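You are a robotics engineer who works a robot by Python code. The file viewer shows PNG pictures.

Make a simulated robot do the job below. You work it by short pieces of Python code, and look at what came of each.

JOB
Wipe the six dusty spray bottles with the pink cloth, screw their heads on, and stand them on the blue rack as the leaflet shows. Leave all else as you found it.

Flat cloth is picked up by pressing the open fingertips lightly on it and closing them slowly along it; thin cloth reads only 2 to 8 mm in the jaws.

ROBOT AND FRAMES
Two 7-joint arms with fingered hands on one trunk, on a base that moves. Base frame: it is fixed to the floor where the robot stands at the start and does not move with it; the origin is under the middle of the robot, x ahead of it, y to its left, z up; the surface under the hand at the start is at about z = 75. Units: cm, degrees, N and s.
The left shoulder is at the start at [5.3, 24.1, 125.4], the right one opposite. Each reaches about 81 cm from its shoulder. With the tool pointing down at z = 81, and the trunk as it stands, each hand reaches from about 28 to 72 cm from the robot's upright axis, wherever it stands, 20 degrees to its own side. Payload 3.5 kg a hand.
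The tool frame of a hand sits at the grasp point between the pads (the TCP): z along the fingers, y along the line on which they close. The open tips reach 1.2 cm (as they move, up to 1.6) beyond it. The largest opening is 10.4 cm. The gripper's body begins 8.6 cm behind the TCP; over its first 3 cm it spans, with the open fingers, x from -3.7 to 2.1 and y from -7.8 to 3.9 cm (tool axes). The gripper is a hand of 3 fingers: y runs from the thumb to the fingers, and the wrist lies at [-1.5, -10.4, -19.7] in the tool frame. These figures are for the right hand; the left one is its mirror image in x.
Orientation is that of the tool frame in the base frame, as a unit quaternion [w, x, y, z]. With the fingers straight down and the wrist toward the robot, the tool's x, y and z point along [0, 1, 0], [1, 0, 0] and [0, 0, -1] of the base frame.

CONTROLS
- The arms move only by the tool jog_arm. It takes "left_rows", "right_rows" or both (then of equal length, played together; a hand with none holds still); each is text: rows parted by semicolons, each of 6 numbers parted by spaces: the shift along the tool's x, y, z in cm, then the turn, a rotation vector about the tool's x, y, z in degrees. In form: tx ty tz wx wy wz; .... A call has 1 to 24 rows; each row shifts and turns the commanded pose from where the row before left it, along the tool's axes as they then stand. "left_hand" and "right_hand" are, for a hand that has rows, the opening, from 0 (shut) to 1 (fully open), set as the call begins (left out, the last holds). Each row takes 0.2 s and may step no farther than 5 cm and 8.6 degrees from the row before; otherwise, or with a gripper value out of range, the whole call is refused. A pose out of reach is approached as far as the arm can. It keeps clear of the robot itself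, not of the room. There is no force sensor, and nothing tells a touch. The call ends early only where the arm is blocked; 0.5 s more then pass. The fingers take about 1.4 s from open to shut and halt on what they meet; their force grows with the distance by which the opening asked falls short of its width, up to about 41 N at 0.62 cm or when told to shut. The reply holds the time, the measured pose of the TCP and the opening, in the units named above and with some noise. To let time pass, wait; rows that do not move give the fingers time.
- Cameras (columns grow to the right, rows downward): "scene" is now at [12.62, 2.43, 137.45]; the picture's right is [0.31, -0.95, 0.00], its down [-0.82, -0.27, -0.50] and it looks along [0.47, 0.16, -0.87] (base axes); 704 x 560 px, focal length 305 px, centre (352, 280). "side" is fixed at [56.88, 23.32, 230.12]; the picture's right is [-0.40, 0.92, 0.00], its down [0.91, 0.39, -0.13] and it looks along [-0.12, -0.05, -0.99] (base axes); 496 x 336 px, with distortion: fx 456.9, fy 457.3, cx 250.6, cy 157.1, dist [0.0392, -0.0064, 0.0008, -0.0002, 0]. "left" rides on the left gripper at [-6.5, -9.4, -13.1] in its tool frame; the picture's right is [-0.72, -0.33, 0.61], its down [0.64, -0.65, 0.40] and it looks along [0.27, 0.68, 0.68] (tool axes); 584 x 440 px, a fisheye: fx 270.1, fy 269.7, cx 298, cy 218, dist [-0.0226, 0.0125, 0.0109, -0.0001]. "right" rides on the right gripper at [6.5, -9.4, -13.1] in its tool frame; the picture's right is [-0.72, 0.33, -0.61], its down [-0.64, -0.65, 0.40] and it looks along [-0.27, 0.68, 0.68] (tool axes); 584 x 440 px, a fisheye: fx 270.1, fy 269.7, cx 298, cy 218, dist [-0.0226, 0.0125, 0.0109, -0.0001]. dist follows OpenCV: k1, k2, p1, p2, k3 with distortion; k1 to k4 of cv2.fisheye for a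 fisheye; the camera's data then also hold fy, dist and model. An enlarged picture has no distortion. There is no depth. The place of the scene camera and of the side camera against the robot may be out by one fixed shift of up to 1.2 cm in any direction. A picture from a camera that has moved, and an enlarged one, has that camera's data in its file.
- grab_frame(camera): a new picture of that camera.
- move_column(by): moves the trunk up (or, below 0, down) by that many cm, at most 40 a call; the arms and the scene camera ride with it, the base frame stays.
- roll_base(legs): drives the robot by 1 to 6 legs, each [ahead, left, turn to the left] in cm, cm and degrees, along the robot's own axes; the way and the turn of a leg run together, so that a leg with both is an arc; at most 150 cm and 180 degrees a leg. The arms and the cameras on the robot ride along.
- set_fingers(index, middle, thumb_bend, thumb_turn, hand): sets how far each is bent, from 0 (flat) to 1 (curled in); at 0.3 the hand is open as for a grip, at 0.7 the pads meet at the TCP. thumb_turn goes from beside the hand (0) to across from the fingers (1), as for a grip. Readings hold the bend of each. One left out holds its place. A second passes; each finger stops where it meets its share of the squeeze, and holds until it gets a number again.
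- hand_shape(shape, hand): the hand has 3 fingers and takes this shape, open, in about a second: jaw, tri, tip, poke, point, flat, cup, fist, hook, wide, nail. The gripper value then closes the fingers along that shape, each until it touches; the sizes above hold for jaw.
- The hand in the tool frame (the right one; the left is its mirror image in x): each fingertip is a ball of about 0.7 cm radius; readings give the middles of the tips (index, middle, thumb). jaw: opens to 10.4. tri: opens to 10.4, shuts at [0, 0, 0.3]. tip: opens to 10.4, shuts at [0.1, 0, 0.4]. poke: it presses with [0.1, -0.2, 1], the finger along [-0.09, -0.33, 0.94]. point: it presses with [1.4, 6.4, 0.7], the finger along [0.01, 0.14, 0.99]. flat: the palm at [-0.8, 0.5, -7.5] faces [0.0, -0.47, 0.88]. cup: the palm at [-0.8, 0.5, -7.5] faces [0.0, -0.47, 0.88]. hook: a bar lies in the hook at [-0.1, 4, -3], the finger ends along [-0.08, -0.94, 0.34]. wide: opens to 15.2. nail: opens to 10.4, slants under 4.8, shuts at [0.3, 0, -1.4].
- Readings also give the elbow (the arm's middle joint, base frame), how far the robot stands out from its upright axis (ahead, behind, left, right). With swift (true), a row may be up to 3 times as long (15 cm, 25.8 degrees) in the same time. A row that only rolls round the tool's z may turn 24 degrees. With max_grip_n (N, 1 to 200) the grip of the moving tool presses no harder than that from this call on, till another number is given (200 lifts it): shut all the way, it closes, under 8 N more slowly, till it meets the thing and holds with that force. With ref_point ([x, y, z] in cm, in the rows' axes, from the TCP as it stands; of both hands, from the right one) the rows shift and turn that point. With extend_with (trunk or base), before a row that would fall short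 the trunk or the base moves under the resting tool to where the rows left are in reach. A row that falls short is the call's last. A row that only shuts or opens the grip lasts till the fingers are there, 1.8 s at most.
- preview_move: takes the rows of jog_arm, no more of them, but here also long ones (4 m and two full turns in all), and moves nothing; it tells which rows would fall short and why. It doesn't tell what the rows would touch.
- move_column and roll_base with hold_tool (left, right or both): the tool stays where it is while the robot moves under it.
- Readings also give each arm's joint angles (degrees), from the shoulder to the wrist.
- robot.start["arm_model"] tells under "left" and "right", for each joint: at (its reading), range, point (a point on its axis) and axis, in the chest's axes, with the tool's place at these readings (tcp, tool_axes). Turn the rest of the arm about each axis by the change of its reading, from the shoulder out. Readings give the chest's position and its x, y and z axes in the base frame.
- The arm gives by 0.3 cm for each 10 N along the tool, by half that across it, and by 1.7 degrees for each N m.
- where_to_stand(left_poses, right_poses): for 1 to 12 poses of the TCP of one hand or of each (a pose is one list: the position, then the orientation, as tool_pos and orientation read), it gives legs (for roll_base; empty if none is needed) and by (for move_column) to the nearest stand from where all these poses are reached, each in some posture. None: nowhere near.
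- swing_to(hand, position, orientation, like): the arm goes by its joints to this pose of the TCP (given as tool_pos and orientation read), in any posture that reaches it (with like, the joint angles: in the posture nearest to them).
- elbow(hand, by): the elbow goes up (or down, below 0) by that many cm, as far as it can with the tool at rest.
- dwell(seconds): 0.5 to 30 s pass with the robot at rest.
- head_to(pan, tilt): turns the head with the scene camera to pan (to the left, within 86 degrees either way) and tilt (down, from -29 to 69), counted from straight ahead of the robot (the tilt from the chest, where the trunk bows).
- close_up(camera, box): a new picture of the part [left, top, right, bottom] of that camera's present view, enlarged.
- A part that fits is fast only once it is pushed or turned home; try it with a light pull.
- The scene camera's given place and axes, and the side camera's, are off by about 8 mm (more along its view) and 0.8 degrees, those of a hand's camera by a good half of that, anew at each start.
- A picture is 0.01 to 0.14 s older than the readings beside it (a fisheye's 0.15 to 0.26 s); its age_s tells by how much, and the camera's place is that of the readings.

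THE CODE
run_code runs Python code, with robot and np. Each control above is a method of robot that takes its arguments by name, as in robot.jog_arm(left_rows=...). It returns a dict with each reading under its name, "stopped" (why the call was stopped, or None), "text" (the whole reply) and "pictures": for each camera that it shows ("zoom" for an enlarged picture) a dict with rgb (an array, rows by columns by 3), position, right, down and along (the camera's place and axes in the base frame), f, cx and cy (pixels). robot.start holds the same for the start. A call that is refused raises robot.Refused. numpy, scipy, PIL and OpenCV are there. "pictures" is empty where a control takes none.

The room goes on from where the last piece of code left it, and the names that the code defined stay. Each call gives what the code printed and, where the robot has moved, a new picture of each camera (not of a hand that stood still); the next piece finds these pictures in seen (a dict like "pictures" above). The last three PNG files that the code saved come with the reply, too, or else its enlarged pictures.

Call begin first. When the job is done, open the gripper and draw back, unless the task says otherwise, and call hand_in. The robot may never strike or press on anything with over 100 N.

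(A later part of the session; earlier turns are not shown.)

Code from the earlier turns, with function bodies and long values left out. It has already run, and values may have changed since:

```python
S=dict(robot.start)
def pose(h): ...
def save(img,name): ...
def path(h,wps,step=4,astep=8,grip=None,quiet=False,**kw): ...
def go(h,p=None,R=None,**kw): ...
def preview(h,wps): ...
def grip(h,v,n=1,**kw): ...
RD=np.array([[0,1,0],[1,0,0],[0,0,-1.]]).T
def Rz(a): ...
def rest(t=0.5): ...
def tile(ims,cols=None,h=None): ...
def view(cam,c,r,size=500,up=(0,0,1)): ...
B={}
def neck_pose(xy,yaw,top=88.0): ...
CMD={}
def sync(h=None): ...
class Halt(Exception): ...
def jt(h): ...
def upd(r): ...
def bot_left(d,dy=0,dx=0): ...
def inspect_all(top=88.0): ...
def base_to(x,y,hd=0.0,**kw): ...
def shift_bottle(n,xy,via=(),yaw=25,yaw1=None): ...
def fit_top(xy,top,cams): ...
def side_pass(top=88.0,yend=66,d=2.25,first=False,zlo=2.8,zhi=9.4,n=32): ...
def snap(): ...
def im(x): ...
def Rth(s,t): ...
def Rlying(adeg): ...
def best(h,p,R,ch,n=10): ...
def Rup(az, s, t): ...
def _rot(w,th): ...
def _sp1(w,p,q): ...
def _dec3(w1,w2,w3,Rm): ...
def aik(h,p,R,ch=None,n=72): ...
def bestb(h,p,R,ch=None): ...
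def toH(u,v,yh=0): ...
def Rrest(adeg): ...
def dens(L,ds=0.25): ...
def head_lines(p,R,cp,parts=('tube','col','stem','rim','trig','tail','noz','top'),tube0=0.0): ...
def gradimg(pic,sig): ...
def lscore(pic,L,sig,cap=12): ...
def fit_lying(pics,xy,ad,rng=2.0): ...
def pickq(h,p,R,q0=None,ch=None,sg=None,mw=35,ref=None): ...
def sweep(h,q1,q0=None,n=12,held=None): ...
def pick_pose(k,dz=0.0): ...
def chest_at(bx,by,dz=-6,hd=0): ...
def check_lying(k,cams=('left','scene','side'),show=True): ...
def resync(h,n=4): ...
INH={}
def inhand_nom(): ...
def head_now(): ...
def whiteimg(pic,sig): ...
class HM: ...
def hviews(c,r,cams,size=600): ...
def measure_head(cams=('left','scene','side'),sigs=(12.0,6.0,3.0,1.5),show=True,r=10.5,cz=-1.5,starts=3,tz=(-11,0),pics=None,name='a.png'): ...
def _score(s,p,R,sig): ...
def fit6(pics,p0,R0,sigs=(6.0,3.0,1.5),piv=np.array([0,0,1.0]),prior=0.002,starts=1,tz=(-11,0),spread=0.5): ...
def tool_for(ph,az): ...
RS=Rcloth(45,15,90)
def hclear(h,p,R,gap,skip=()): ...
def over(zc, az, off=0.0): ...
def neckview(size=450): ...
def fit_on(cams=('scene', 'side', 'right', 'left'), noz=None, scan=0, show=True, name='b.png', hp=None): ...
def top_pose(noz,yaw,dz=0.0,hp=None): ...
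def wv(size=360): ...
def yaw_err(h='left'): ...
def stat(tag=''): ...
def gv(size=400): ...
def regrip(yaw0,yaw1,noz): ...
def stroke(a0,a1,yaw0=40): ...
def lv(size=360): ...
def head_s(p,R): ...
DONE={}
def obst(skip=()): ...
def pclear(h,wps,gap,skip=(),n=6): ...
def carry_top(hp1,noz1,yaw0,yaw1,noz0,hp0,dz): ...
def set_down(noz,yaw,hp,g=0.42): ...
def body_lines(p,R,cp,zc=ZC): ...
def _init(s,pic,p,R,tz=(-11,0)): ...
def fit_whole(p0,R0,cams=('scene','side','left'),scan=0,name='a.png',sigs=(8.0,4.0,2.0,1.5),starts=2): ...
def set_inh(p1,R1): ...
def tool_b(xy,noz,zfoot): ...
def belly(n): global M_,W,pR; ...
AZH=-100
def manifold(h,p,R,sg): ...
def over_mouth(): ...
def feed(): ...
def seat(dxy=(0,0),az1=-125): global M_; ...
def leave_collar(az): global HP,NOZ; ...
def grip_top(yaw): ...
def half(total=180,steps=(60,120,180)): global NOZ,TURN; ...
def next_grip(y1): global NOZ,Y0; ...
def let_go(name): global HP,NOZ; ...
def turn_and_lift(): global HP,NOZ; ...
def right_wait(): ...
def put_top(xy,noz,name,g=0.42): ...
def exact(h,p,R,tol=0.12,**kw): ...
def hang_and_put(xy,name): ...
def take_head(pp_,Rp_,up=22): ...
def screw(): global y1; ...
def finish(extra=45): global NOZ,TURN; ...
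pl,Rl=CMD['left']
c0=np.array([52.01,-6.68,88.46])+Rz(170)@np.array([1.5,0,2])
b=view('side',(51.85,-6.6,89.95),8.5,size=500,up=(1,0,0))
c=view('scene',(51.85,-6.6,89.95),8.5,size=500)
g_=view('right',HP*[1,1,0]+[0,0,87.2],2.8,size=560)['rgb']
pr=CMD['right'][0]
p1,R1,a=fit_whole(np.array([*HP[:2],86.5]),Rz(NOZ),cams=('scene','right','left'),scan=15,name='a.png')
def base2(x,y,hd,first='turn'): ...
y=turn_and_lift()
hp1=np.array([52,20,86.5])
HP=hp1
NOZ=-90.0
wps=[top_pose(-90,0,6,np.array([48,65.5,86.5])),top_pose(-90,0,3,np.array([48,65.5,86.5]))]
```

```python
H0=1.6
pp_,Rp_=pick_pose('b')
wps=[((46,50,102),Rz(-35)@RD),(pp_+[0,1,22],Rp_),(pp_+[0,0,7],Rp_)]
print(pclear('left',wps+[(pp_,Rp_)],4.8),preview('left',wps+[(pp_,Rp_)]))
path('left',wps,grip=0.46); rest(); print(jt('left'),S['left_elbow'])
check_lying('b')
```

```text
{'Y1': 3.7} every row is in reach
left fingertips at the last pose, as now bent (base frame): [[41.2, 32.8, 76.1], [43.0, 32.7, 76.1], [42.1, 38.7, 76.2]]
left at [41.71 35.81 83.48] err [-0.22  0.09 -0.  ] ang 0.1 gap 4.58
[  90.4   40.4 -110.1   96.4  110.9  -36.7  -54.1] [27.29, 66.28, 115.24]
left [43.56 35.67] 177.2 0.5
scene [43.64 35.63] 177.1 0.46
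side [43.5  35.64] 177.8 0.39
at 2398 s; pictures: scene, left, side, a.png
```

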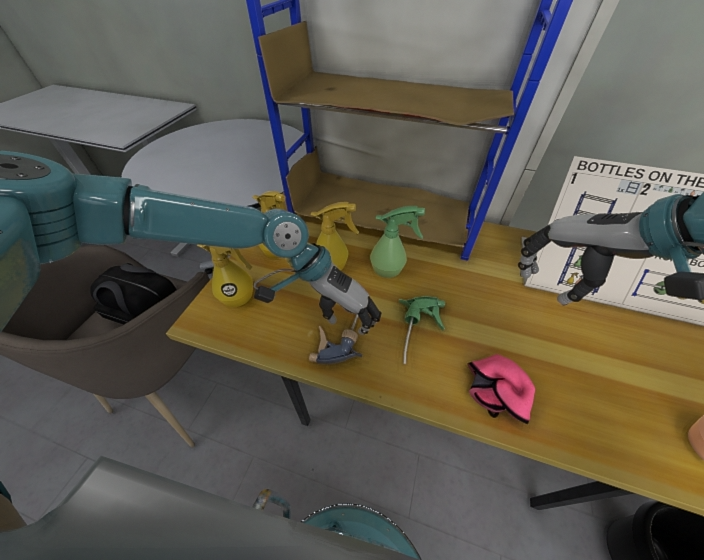

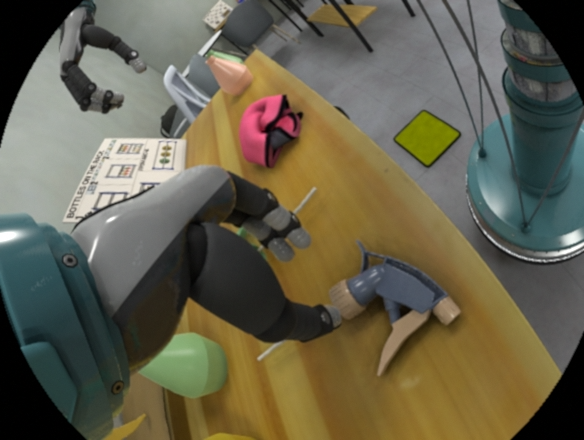

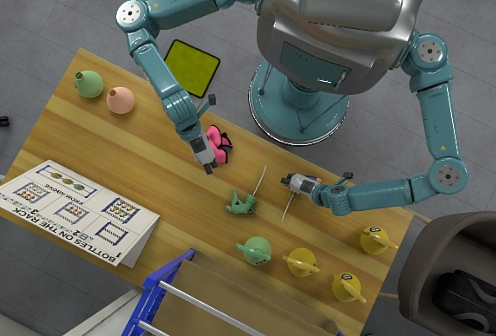

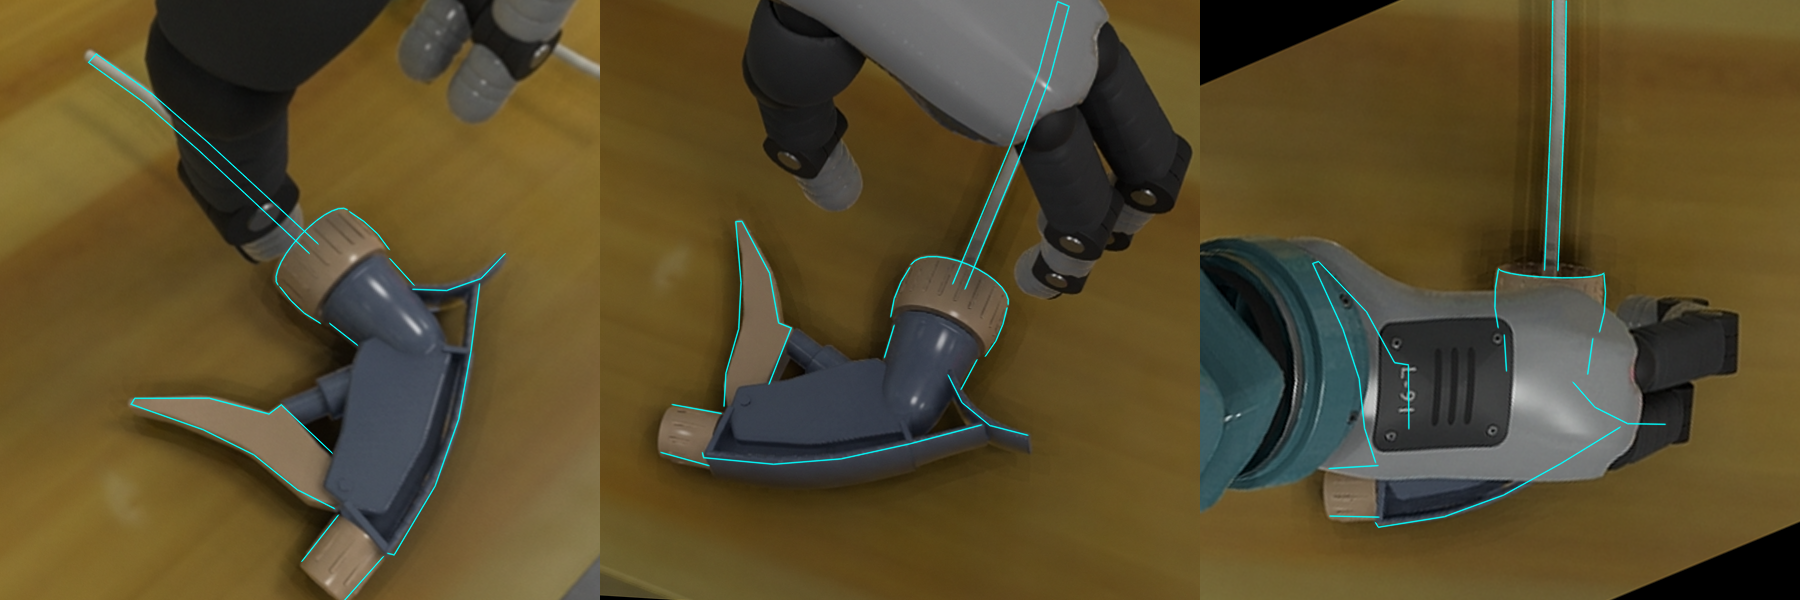

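```python
take_head(pp_+[0.2,-0.05,0],Rp_,up=14)
INH['p']=np.array([1.7,-0.2,0.0])
pics=measure_head(starts=3)
path('left',[((44,42,99),Rz(-45)@RD),((45,46,100),Rz(5)@RD)],quiet=True); print(jt('left'))
base2(3,1.8,-15); print(pose('left')[0],pose('right')[0])
go('left',(54,18,99),Rz(-10)@RD,quiet=True); print(jt('left'),S['left_elbow'])
dz=106-S['left_elbow'][2]
if dz<-2: r=robot.elbow(hand='left',by=float(dz)); upd(r); print(jt('left'),S['left_elbow'])
go('left',*tool_for((52,14,101),-105),quiet=True); print(jt('left'),S['left_elbow'],S['left_finger_gap'])
print(preview('right',[neck_pose(B['P'],25),neck_pose((50,-15),25),neck_pose((52,-6.5),25)]))
```

```text
left at [42.06 35.77 76.67] err [-0.07  0.1  -0.06] ang 0.2 gap 4.58
2.37 [[-0.7, 1.67, 0.51], [1.08, 2.0, 0.36], [0.04, -2.02, 0.25]]
2.37 [[-0.7, 1.67, 0.51], [1.08, 2.0, 0.36], [0.04, -2.02, 0.25]]
in hand [ 1.55  0.19 -0.09] rot from nominal [-0.1  -0.81  2.04] moved [-0.17 -0.38  0.08] score 0.83
[ 120.2   52.1 -116.2  125.9   58.2  -69.5   86.8]
base [3.19, 1.9, -15.1] None
[55.8   9.73 99.95] [ 45.89 -28.42 100.08]
[ 121.4   71.5 -118.5  134.1   54.8  -68.1   76.2] [34.55, 47.17, 123.05]
[ 41.6  58.4 -26.  134.   45.9 -96.   53.4] [33.93, 44.43, 106.92]
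[  1.3  33.1  16.1 107.9 115.1 -59.2  19.6] [20.34, 40.01, 94.93] 2.25
every row is in reach
right fingertips at the last pose, as now bent (base frame): [[54.2, -4.7, 87.1], [54.8, -6.2, 87.1], [49.1, -7.7, 87.2]]
at 2418 s; pictures: scene, right, left, side, a.png
```

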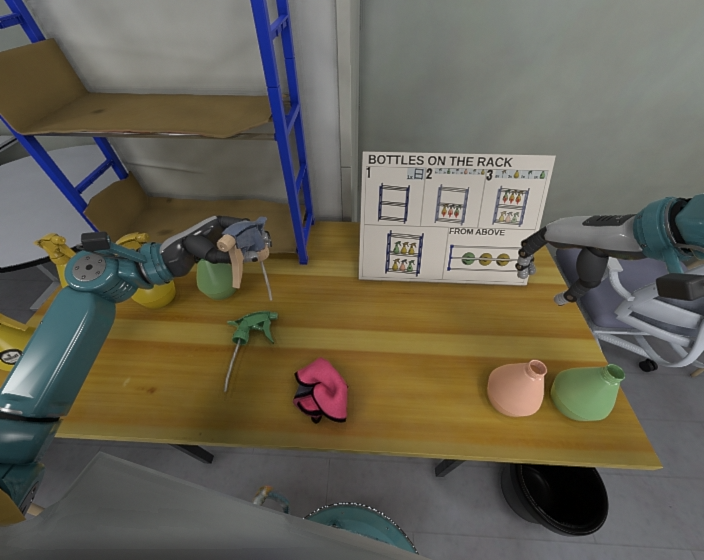

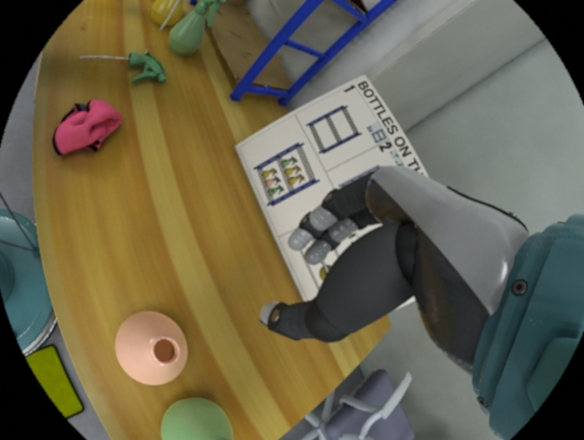

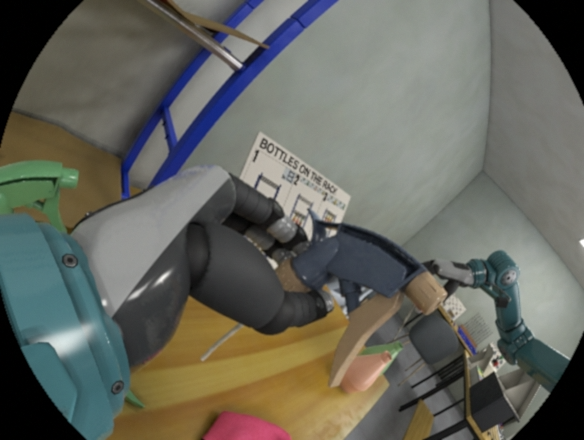

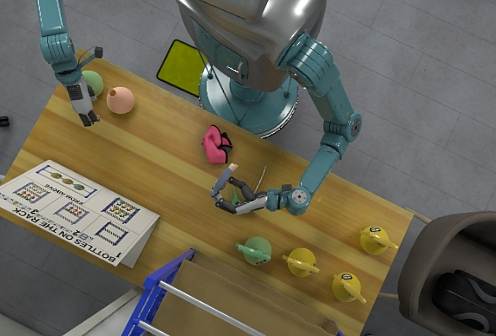

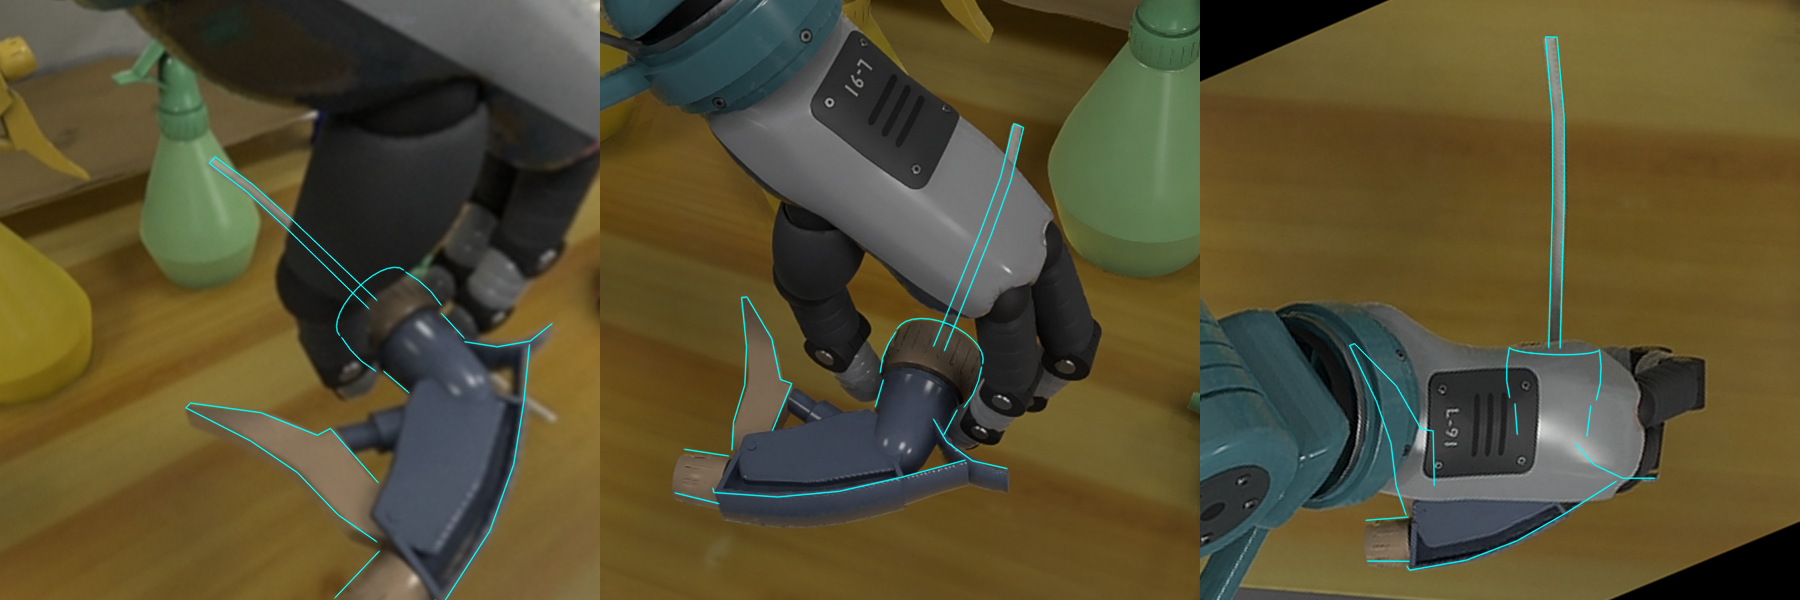

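```python
o_=shift_bottle('P',(52.3,-6.5),via=[(48,-22)],yaw=25); print(B['P'])
belly('P')
print(preview('left',[over(101,AZH,0.4),over(88,AZH),over(87,-135)]))
a=over_mouth()
```

```text
P found [ 38.25 -30.1   88.05] shift [-0.05  0.05]
notch 2425.4 gap 1.98 tips [[0.6, 1.94, 0.45], [-1.1, 2.03, 0.4], [-0.22, -1.5, 0.44]] bend [0.61, 0.6, 0.68, 1.0] err [-0.06 -0.07 -0.08]
P now [52.   -6.6  88.05]
[52.   -6.6  88.05]
[ 43.2   30.8  -74.49 123.12 152.23  62.54 -27.35] 11.76946588240753 94.91316256619545
swing right [ 42.6  30.7 -73.9 123.3 152.4  62.3 -27.9] err [ 0.    0.03 -0.05] 0.2 None
bottle [52.05 -6.6  88.  ]
right at [52.23 -6.66 78.92] err [ 0.21 -0.06 -0.08] ang 0.3 gap 9.84
7.92 [[0.72, 5.16, 0.36], [-1.07, 5.11, 0.47], [0.06, -4.61, 0.34]] [ 30.9  17.5 -75.5  83.2 118.8  42.7   1.2]
rim [52.32 -6.95 88.  ] low [52.27 -6.95 88.  ]
every row is in reach
left fingertips at the last pose, as now bent (base frame): [[52.8, -8.3, 89.3], [53.1, -8.7, 87.6], [50.4, -5.6, 88.6]]
[ 15.9  18.9 -16.4 112.   74.2 -34.1  43. ] [24.96, 30.21, 91.5]
in hand [ 1.76 -0.04 -0.12] rot from nominal [ 2.11 -3.15  0.29] moved [-0.22  0.08 -0.21] score 0.69
tip [51.46 -7.2  89.1 ] axis [0.05 0.03 1.  ]
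rim [52.27 -7.   88.  ] [52.32 -6.95 88.  ]
at 2453 s; pictures: scene, right, left, side, f.png, b.png
```

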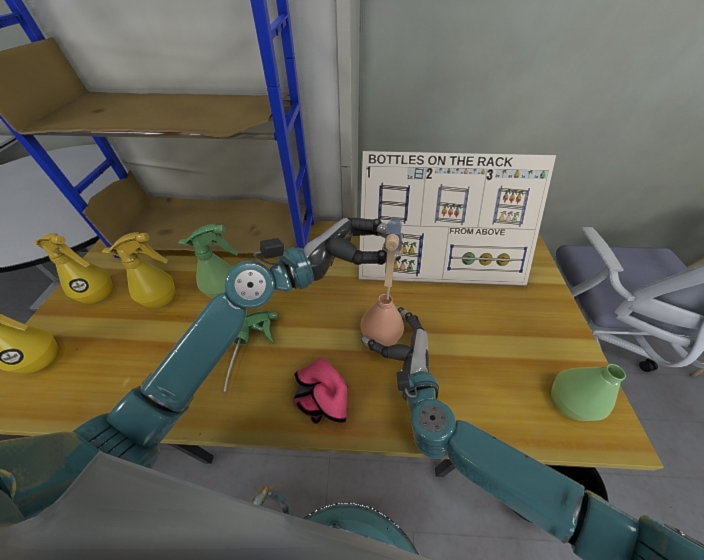

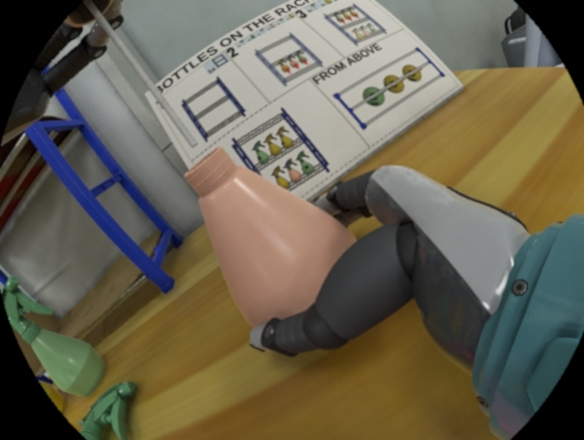

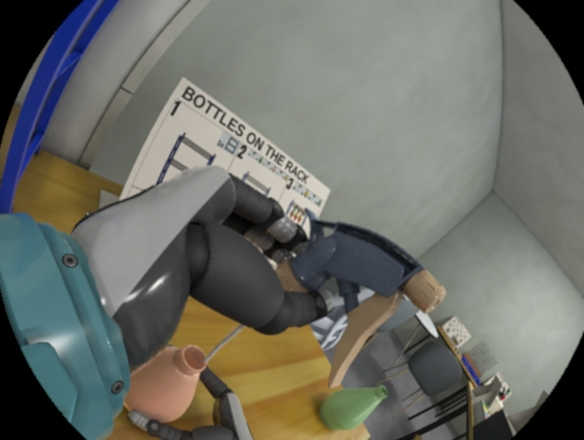

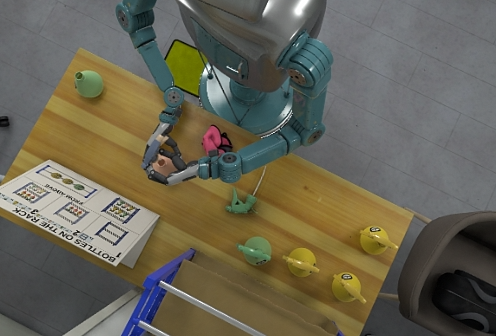

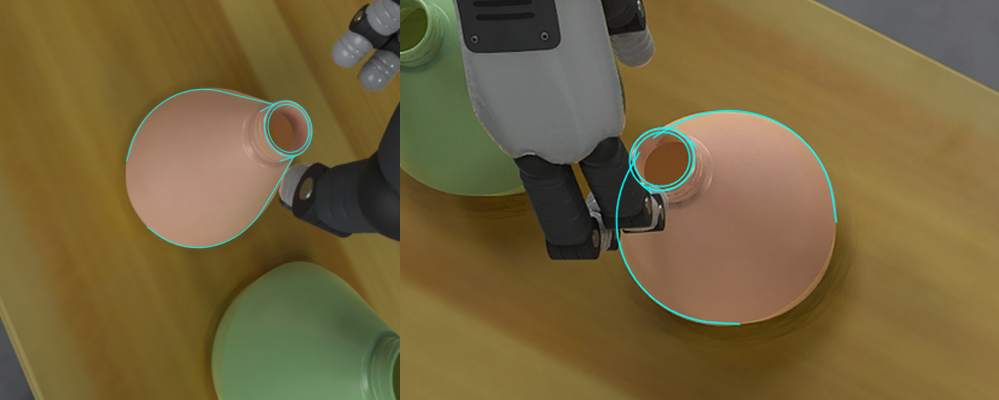

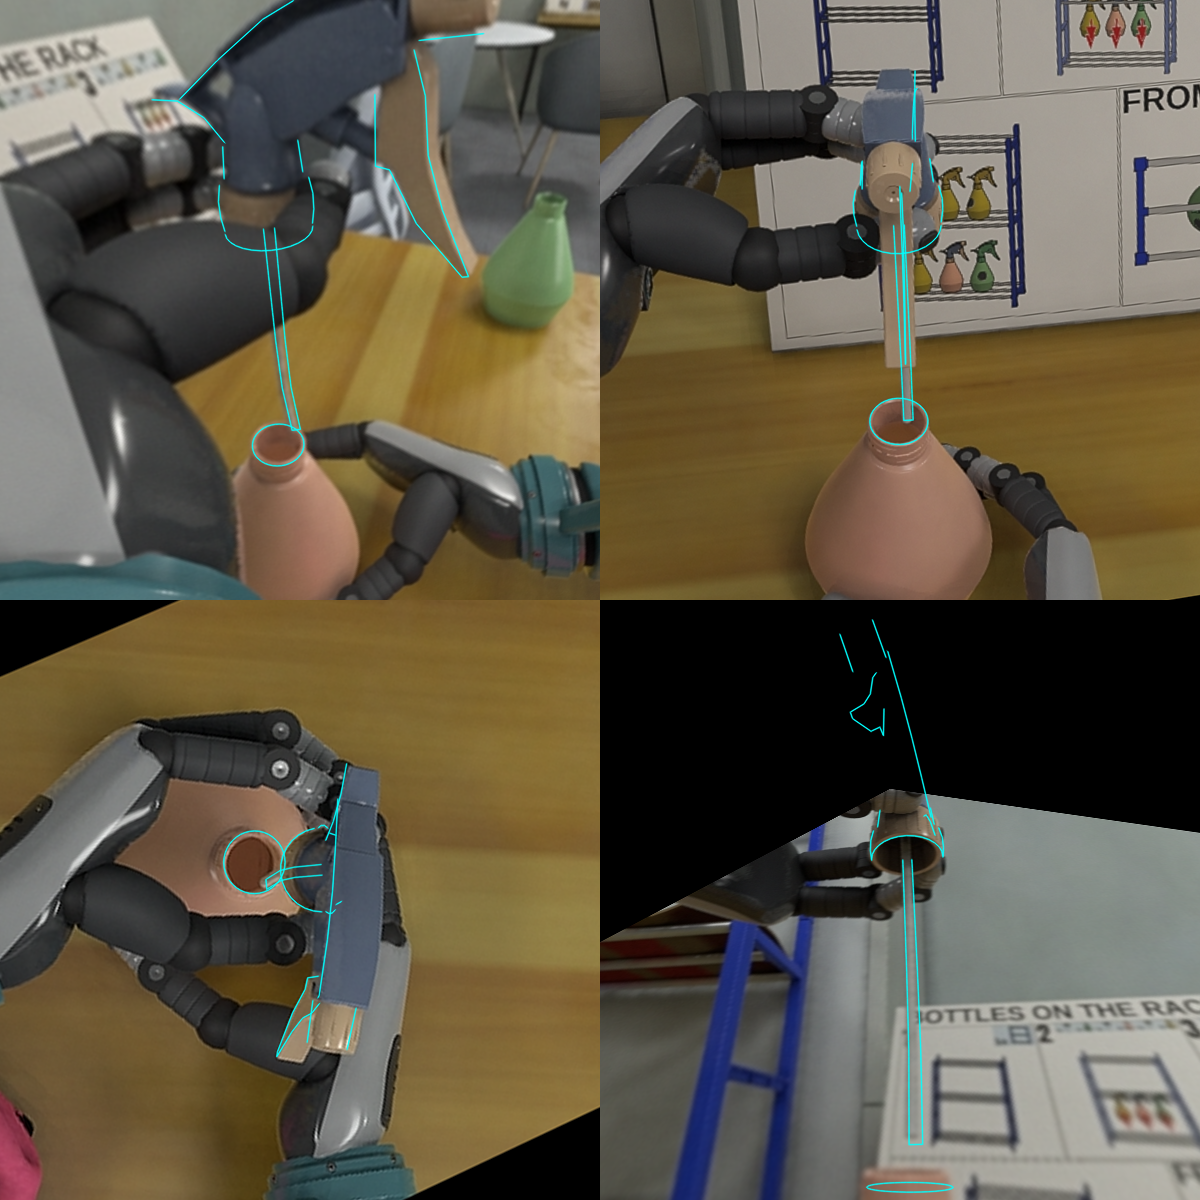

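```python
M_=np.array([52.28,-6.95,88.0]); feed()
```

```text
[ 10.   13.2 -15.7  94.6  98.8 -32.    1.9] [21.38, 28.44, 90.19] [-0.   -0.04 -0.1 ]
in hand [ 1.77 -0.08 -0.07] rot from nominal [ 2.71 -3.16 -0.15] moved [-0.05 -0.04 -0.02] score 0.58
collar [52.25 -7.01 88.49] axis [0.   0.01 1.  ] mouth [52.28 -6.95 88.  ]
at 2458 s; pictures: scene, left, side, b.png
```

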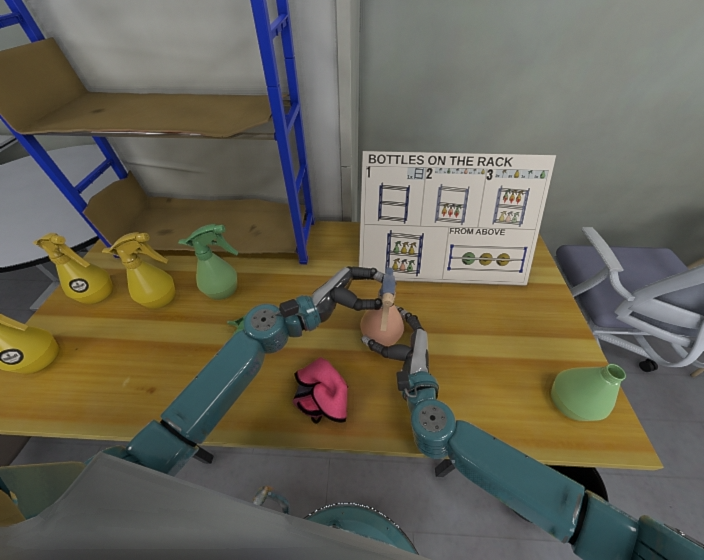

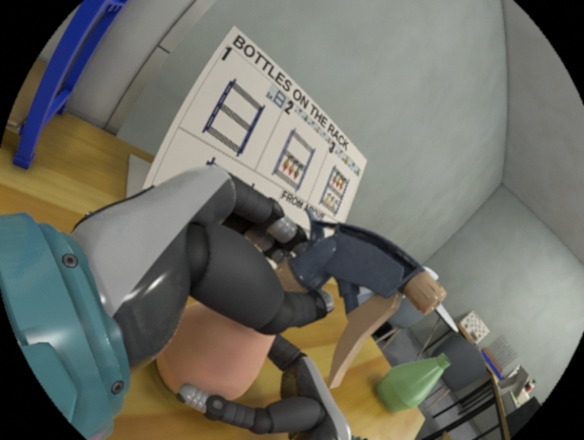

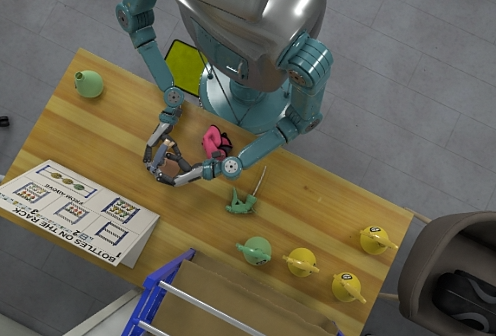

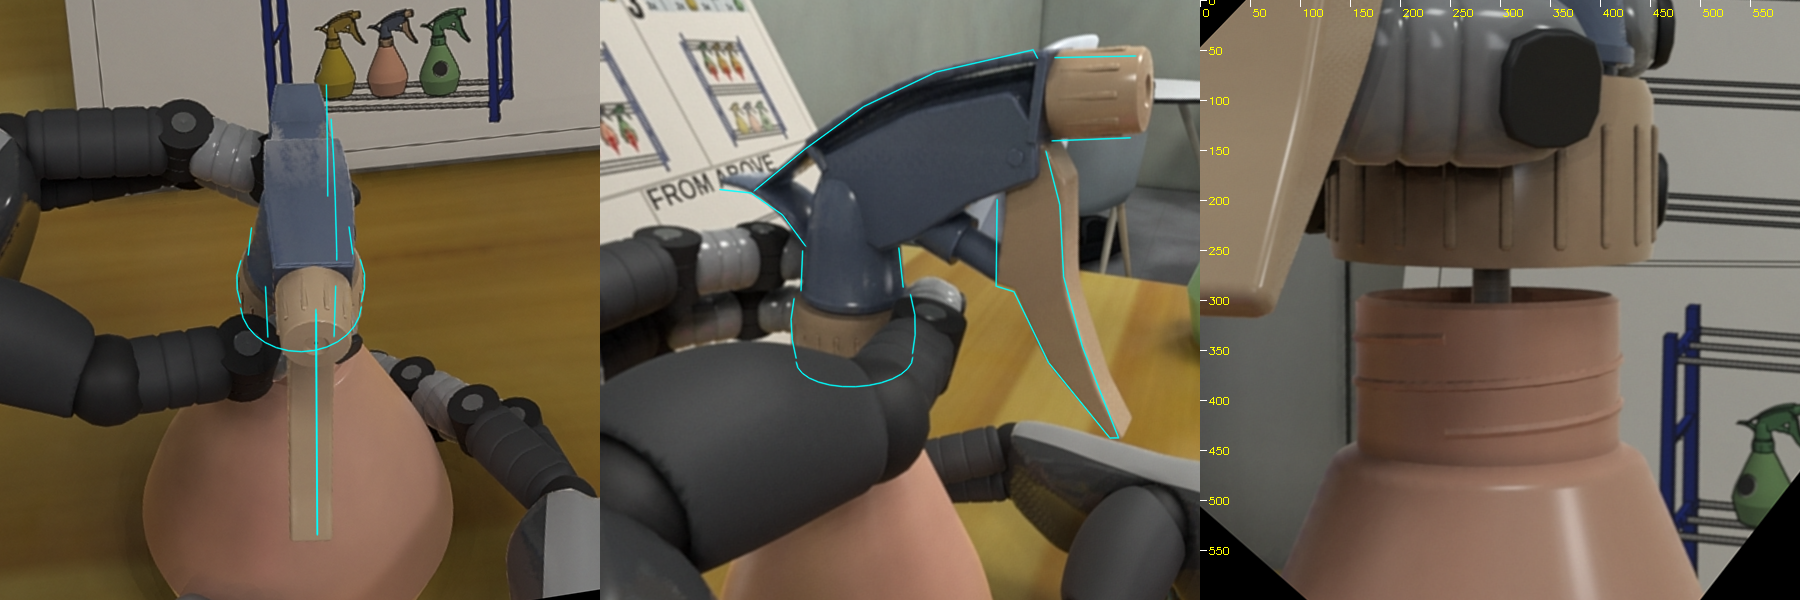

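```python
def seat(dxy=(0,0),az1=-125):
    global M_
    Mv=M_.copy(); M_=M_+[dxy[0],dxy[1],0]; ims=[]; e0=None
    try:
        for zc,az in ((88.3,AZH),(87.9,AZH),(87.55,AZH),(87.2,AZH),(86.9,AZH),(86.85,az1)):
            go('left',*over(zc,az),step=0.3,astep=4,quiet=True); rest(); e=pose('left')[0]-CMD['left'][0]
            e0=e[2] if e0 is None else e0
            print(zc,az,e,S['left_finger_gap'],pose('right')[0])
            ims.append(view('right',Mv+[0,0,0.3],4,size=300)['rgb'])
            if zc>87 and e[2]-e0>0.38: raise Halt('collar sticks')
    finally: save(tile(ims,6),'b.png'); print(jt('left'))
seat((0.0,0.02))
```

```text
88.3 -100 [-0.01 -0.14 -0.08] 2.25 [51.88 -6.58 78.83]
87.9 -100 [ 0.09 -0.13  0.08] 2.2 [51.88 -6.57 78.82]
87.55 -100 [-0.08 -0.15 -0.09] 2.2 [51.87 -6.59 78.87]
87.2 -100 [0.08 0.03 0.01] 2.2 [51.88 -6.59 78.86]
86.9 -100 [ 0.05 -0.03  0.15] 2.2 [51.88 -6.59 78.84]
86.85 -125 [-0.02 -0.28  0.18] 2.22 [51.87 -6.59 78.85]
[ 27.8  14.1 -17.9  68.4 112.2 -62.  -10.6]
at 2466 s; pictures: scene, right, left, side, b.png
```

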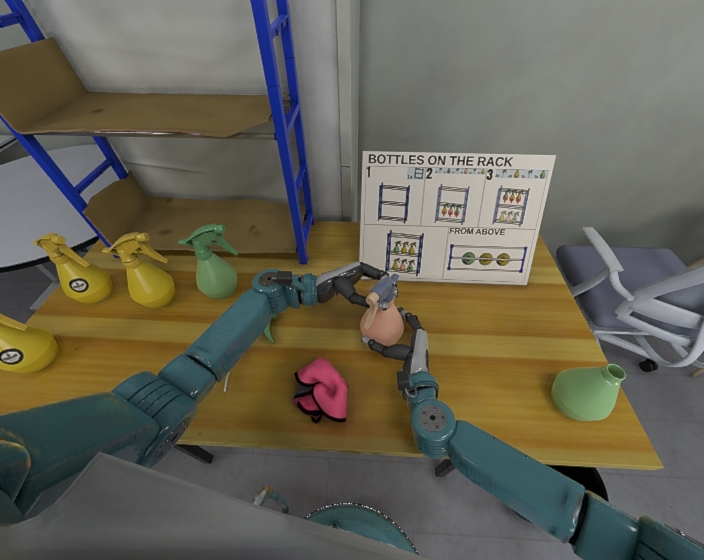

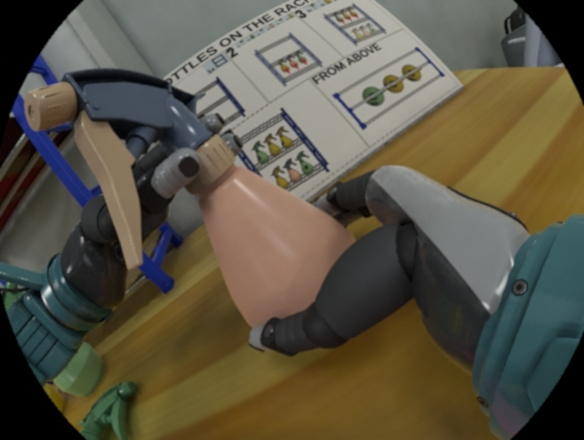

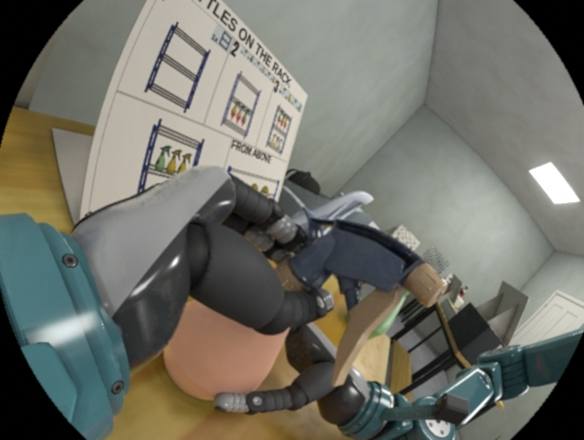

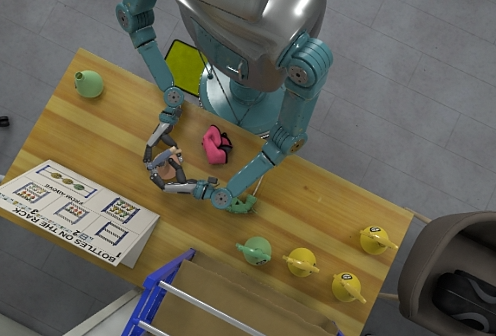

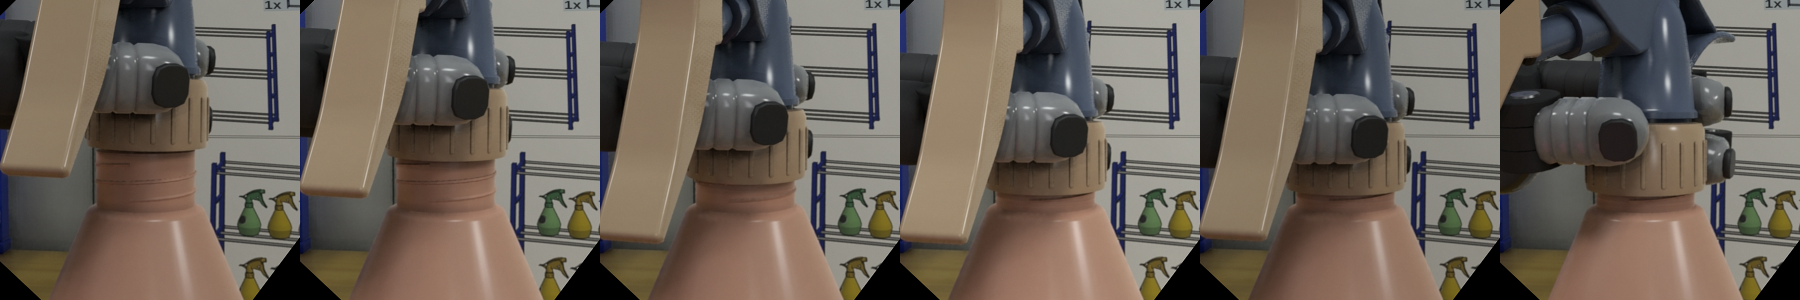

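```python
leave_collar(-136); TURN=170.0-NOZ; Y0=NOZ-90; print(NOZ,HP,TURN)
if not(128<NOZ<144) or np.linalg.norm(HP[:2]-M_[:2])>0.5 or jt('left')[5]>0: raise Halt('check')
sync('left'); screw()
```

```text
head at [52.34 -6.9  86.87] noz 137.4 axis [-0.03  0.02  1.  ] score 0.45
[ 18.1  35.5 -13.5 111.2 103.6 -38.9  27.7]
137.38023685831286 [52.34 -6.9  86.97] 32.619763141687145
[  98.     5.7  -96.1   91.6   69.7 -115.3  145. ]
grip dp [-0.05  0.14  0.2 ] drot [ 0.02 -0.26 -0.2 ] gap 0.95 [-0.75  1.16  0.97  1.12 -0.1  -1.36] | R [51.87 -6.61 78.87] 7.85
65 dp [-0.06  0.01  0.11] drot [ 0.07 -0.09 -0.11] gap 0.9 [-0.76  1.15  0.97  1.12 -0.17 -1.27] | R [51.86 -6.57 78.87] 7.85
130 dp [-0.19  0.23  0.03] drot [ 0.01 -0.11 -0.16] gap 1.1 [-0.5   1.14  1.14  1.1  -0.14 -1.33] | R [51.84 -6.58 78.87] 7.85
190 dp [-0.16  0.14  0.03] drot [-0.11  0.56 -0.1 ] gap 0.84 [-0.69  1.16  1.16  1.04 -0.2  -1.36] | R [52.03 -6.7  78.9 ] 7.86
turned 222.61976314168714
head at [52.21 -6.81 86.91] noz -49.4 axis [-0.02 -0.    1.  ] score 0.39
grip dp [-0.17  0.09 -0.07] drot [ 0.2   0.15 -0.1 ] gap 0.82 [-0.71  1.22  1.12  1.36  0.03 -1.2 ] | R [51.97 -6.75 78.97] 7.82
65 dp [0.01 0.08 0.01] drot [ 0.04  0.16 -0.22] gap 0.81 [-0.71  1.22  1.11  1.16  0.03 -1.2 ] | R [51.99 -6.76 78.98] 7.82
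130 dp [-0.26  0.04 -0.09] drot [-0.34  0.01 -0.02] gap 0.93 [-0.24  1.21  1.12  1.2   0.11 -1.23] | R [51.99 -6.76 78.96] 7.81
187 dp [-0.18  0.09 -0.05] drot [-0.18  0.37 -0.28] gap 0.92 [-0.05  1.26  1.08  1.06 -0.01 -1.04] | R [52.03 -6.72 78.99] 7.7
turned 409.61976314168714
head at [52.35 -6.86 86.41] noz -230.1 axis [-0.01 -0.    1.  ] score 0.4
grip dp [-0.09  0.   -0.15] drot [ 0.1  -0.06  0.03] gap 0.58 [-0.51  0.94  1.09  0.86 -0.03 -1.54] | R [51.95 -6.72 79.02] 7.7
65.19011842915643 dp [-0.08  0.09 -0.13] drot [ 0.1   0.05 -0.16] gap 0.54 [-0.51  0.94  1.06  0.74 -0.03 -1.54] | R [52.04 -6.5  78.98] 7.68
115.38023685831286 dp [-0.19  0.03 -0.09] drot [-0.47  0.21  0.04] gap 0.53 [-0.42  0.99  1.1   0.7  -0.09 -1.48] | R [52.06 -6.56 78.95] 7.67
130.38023685831286 dp [-0.15  0.13 -0.1 ] drot [-0.35 -0.08  0.6 ] gap 0.53 [-0.58  0.98  1.13  0.6  -0.34 -1.58] | R [52.07 -6.9  78.93] 7.84
139.38023685831286 dp [-0.05  0.07 -0.01] drot [0.04 0.23 0.81] gap 0.45 [-0.73  1.03  1.14  0.45 -0.34 -1.58] | R [52.11 -6.79 79.05] 7.89
148.38023685831286 dp [ 0.02  0.12 -0.06] drot [ 0.11 -0.03  0.93] gap 0.46 [-0.73  1.03  1.14  0.45 -0.43 -1.58] | R [52.09 -6.83 79.07] 7.89
157.38023685831286 dp [-0.04  0.09  0.06] drot [-0.29 -0.14  1.47] gap 0.47 [-0.56  1.18  0.99  0.32 -0.49 -1.58] | R [52.04 -6.75 79.08] 8.04
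166.38023685831286 dp [-0.03 -0.01  0.08] drot [-0.11  0.04  1.33] gap 0.52 [-0.6   1.21  0.97  0.52 -0.61 -1.62] | R [52.01 -6.77 79.12] 8.05
hand turned to 576.0
at 2534 s; pictures: scene, left, side, a.png, b.png
```

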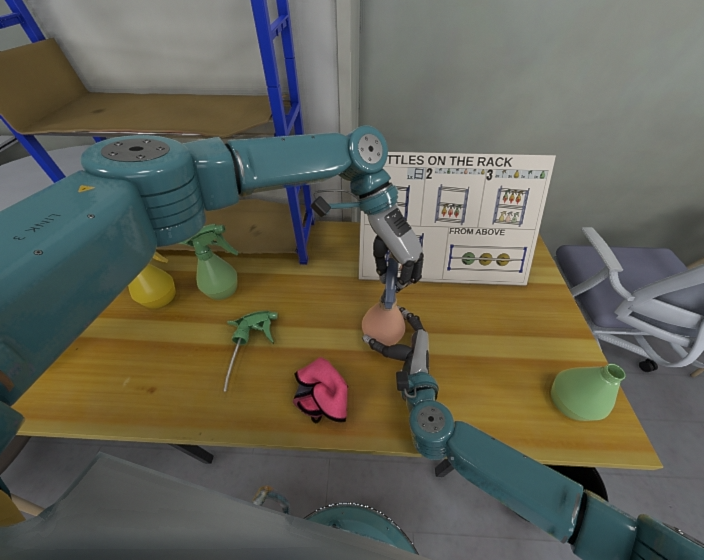

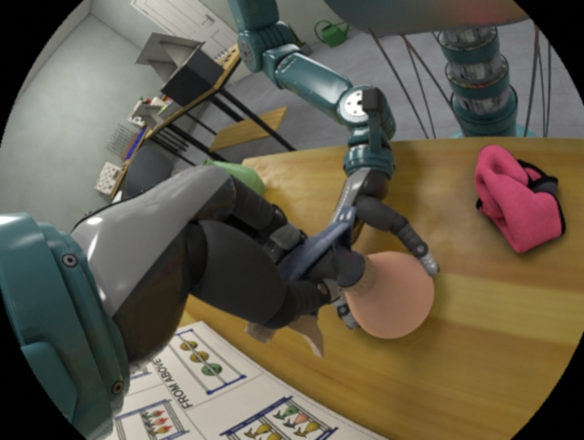

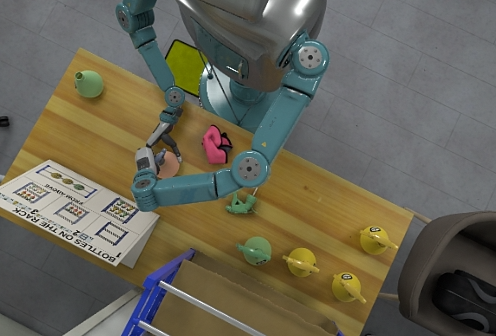

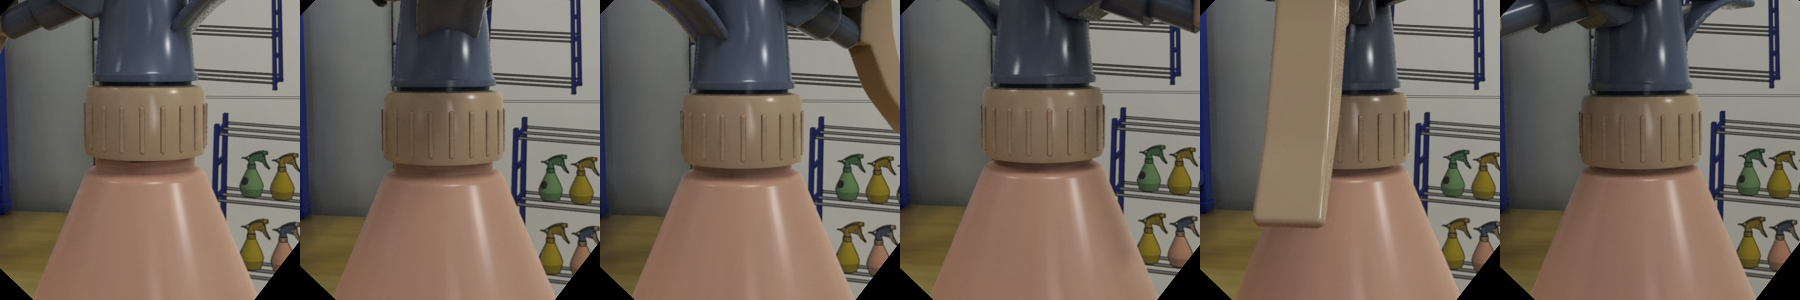

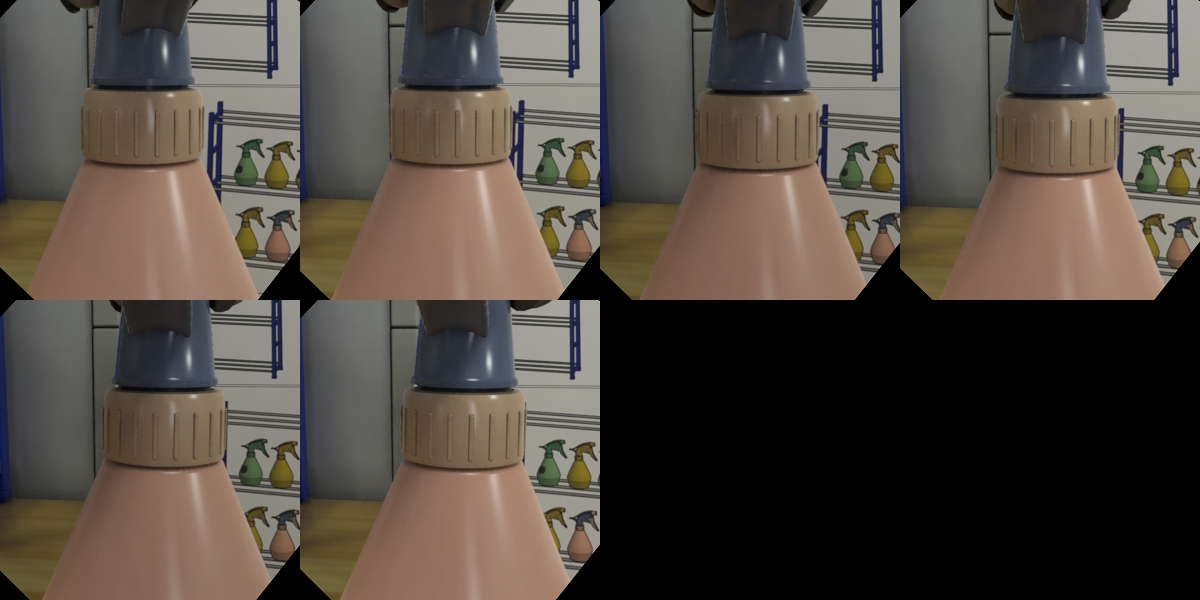

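```python
let_go('P'); sync('left')
y=turn_and_lift()
hp1=np.array([52,20,86.5]); carry_top(hp1,-90,y,0,NOZ,HP,6.0); HP=hp1; NOZ=-90.0; rest(); stat('carry'); print(jt('left'))
right_wait()
base2(-4,20,0,first='move'); print(pose('left')[0],pose('right')[0],jt('left'))
```

```text
collar [52.2  -6.81 86.75] foot [52.31 -6.94 75.26] noz -3.8 tilt [-0.56  0.65] score 0.58
grip dp [ 0.11 -0.07 -0.01] drot [-0.34  0.01 -0.08] gap 0.8 [-0.27  1.1   1.17  1.25  0.25 -1.26] | R [46.42 -9.69 86.04] 9.58
collar [53.87 -3.03 86.76] foot [54.14 -3.12 75.26] noz -67.6 tilt [-1.37  0.46] score 0.59
grip dp [ 0.02 -0.13 -0.1 ] drot [-0.22  0.29  0.33] gap 0.84 [-0.93  1.03  1.13  1.06  0.04 -1.4 ] | R [46.42 -9.69 86.03] 9.58
carry dp [-0.05  0.03 -0.1 ] drot [-0.16 -0.    0.49] gap 0.72 [-1.05  0.98  1.06  1.03  0.01 -1.45] | R [46.42 -9.69 86.04] 9.58
[ 124.2   68.9 -123.4  139.3   51.5  -75.9   92.6]
swing right [ 76.5  54.4 -63.2 114.5  75.5 -67.   11.8] err [-0.03  0.04 -0.02] 0.2 None
base [-4.33, 20.31, -0.2] None
[38.75 48.64 97.81] [ 45.03   2.48 100.08] [ 123.5   68.5 -123.7  139.    50.9  -75.5   93.1]
at 2594 s; pictures: scene, right, left, side, a.png, b.png
```

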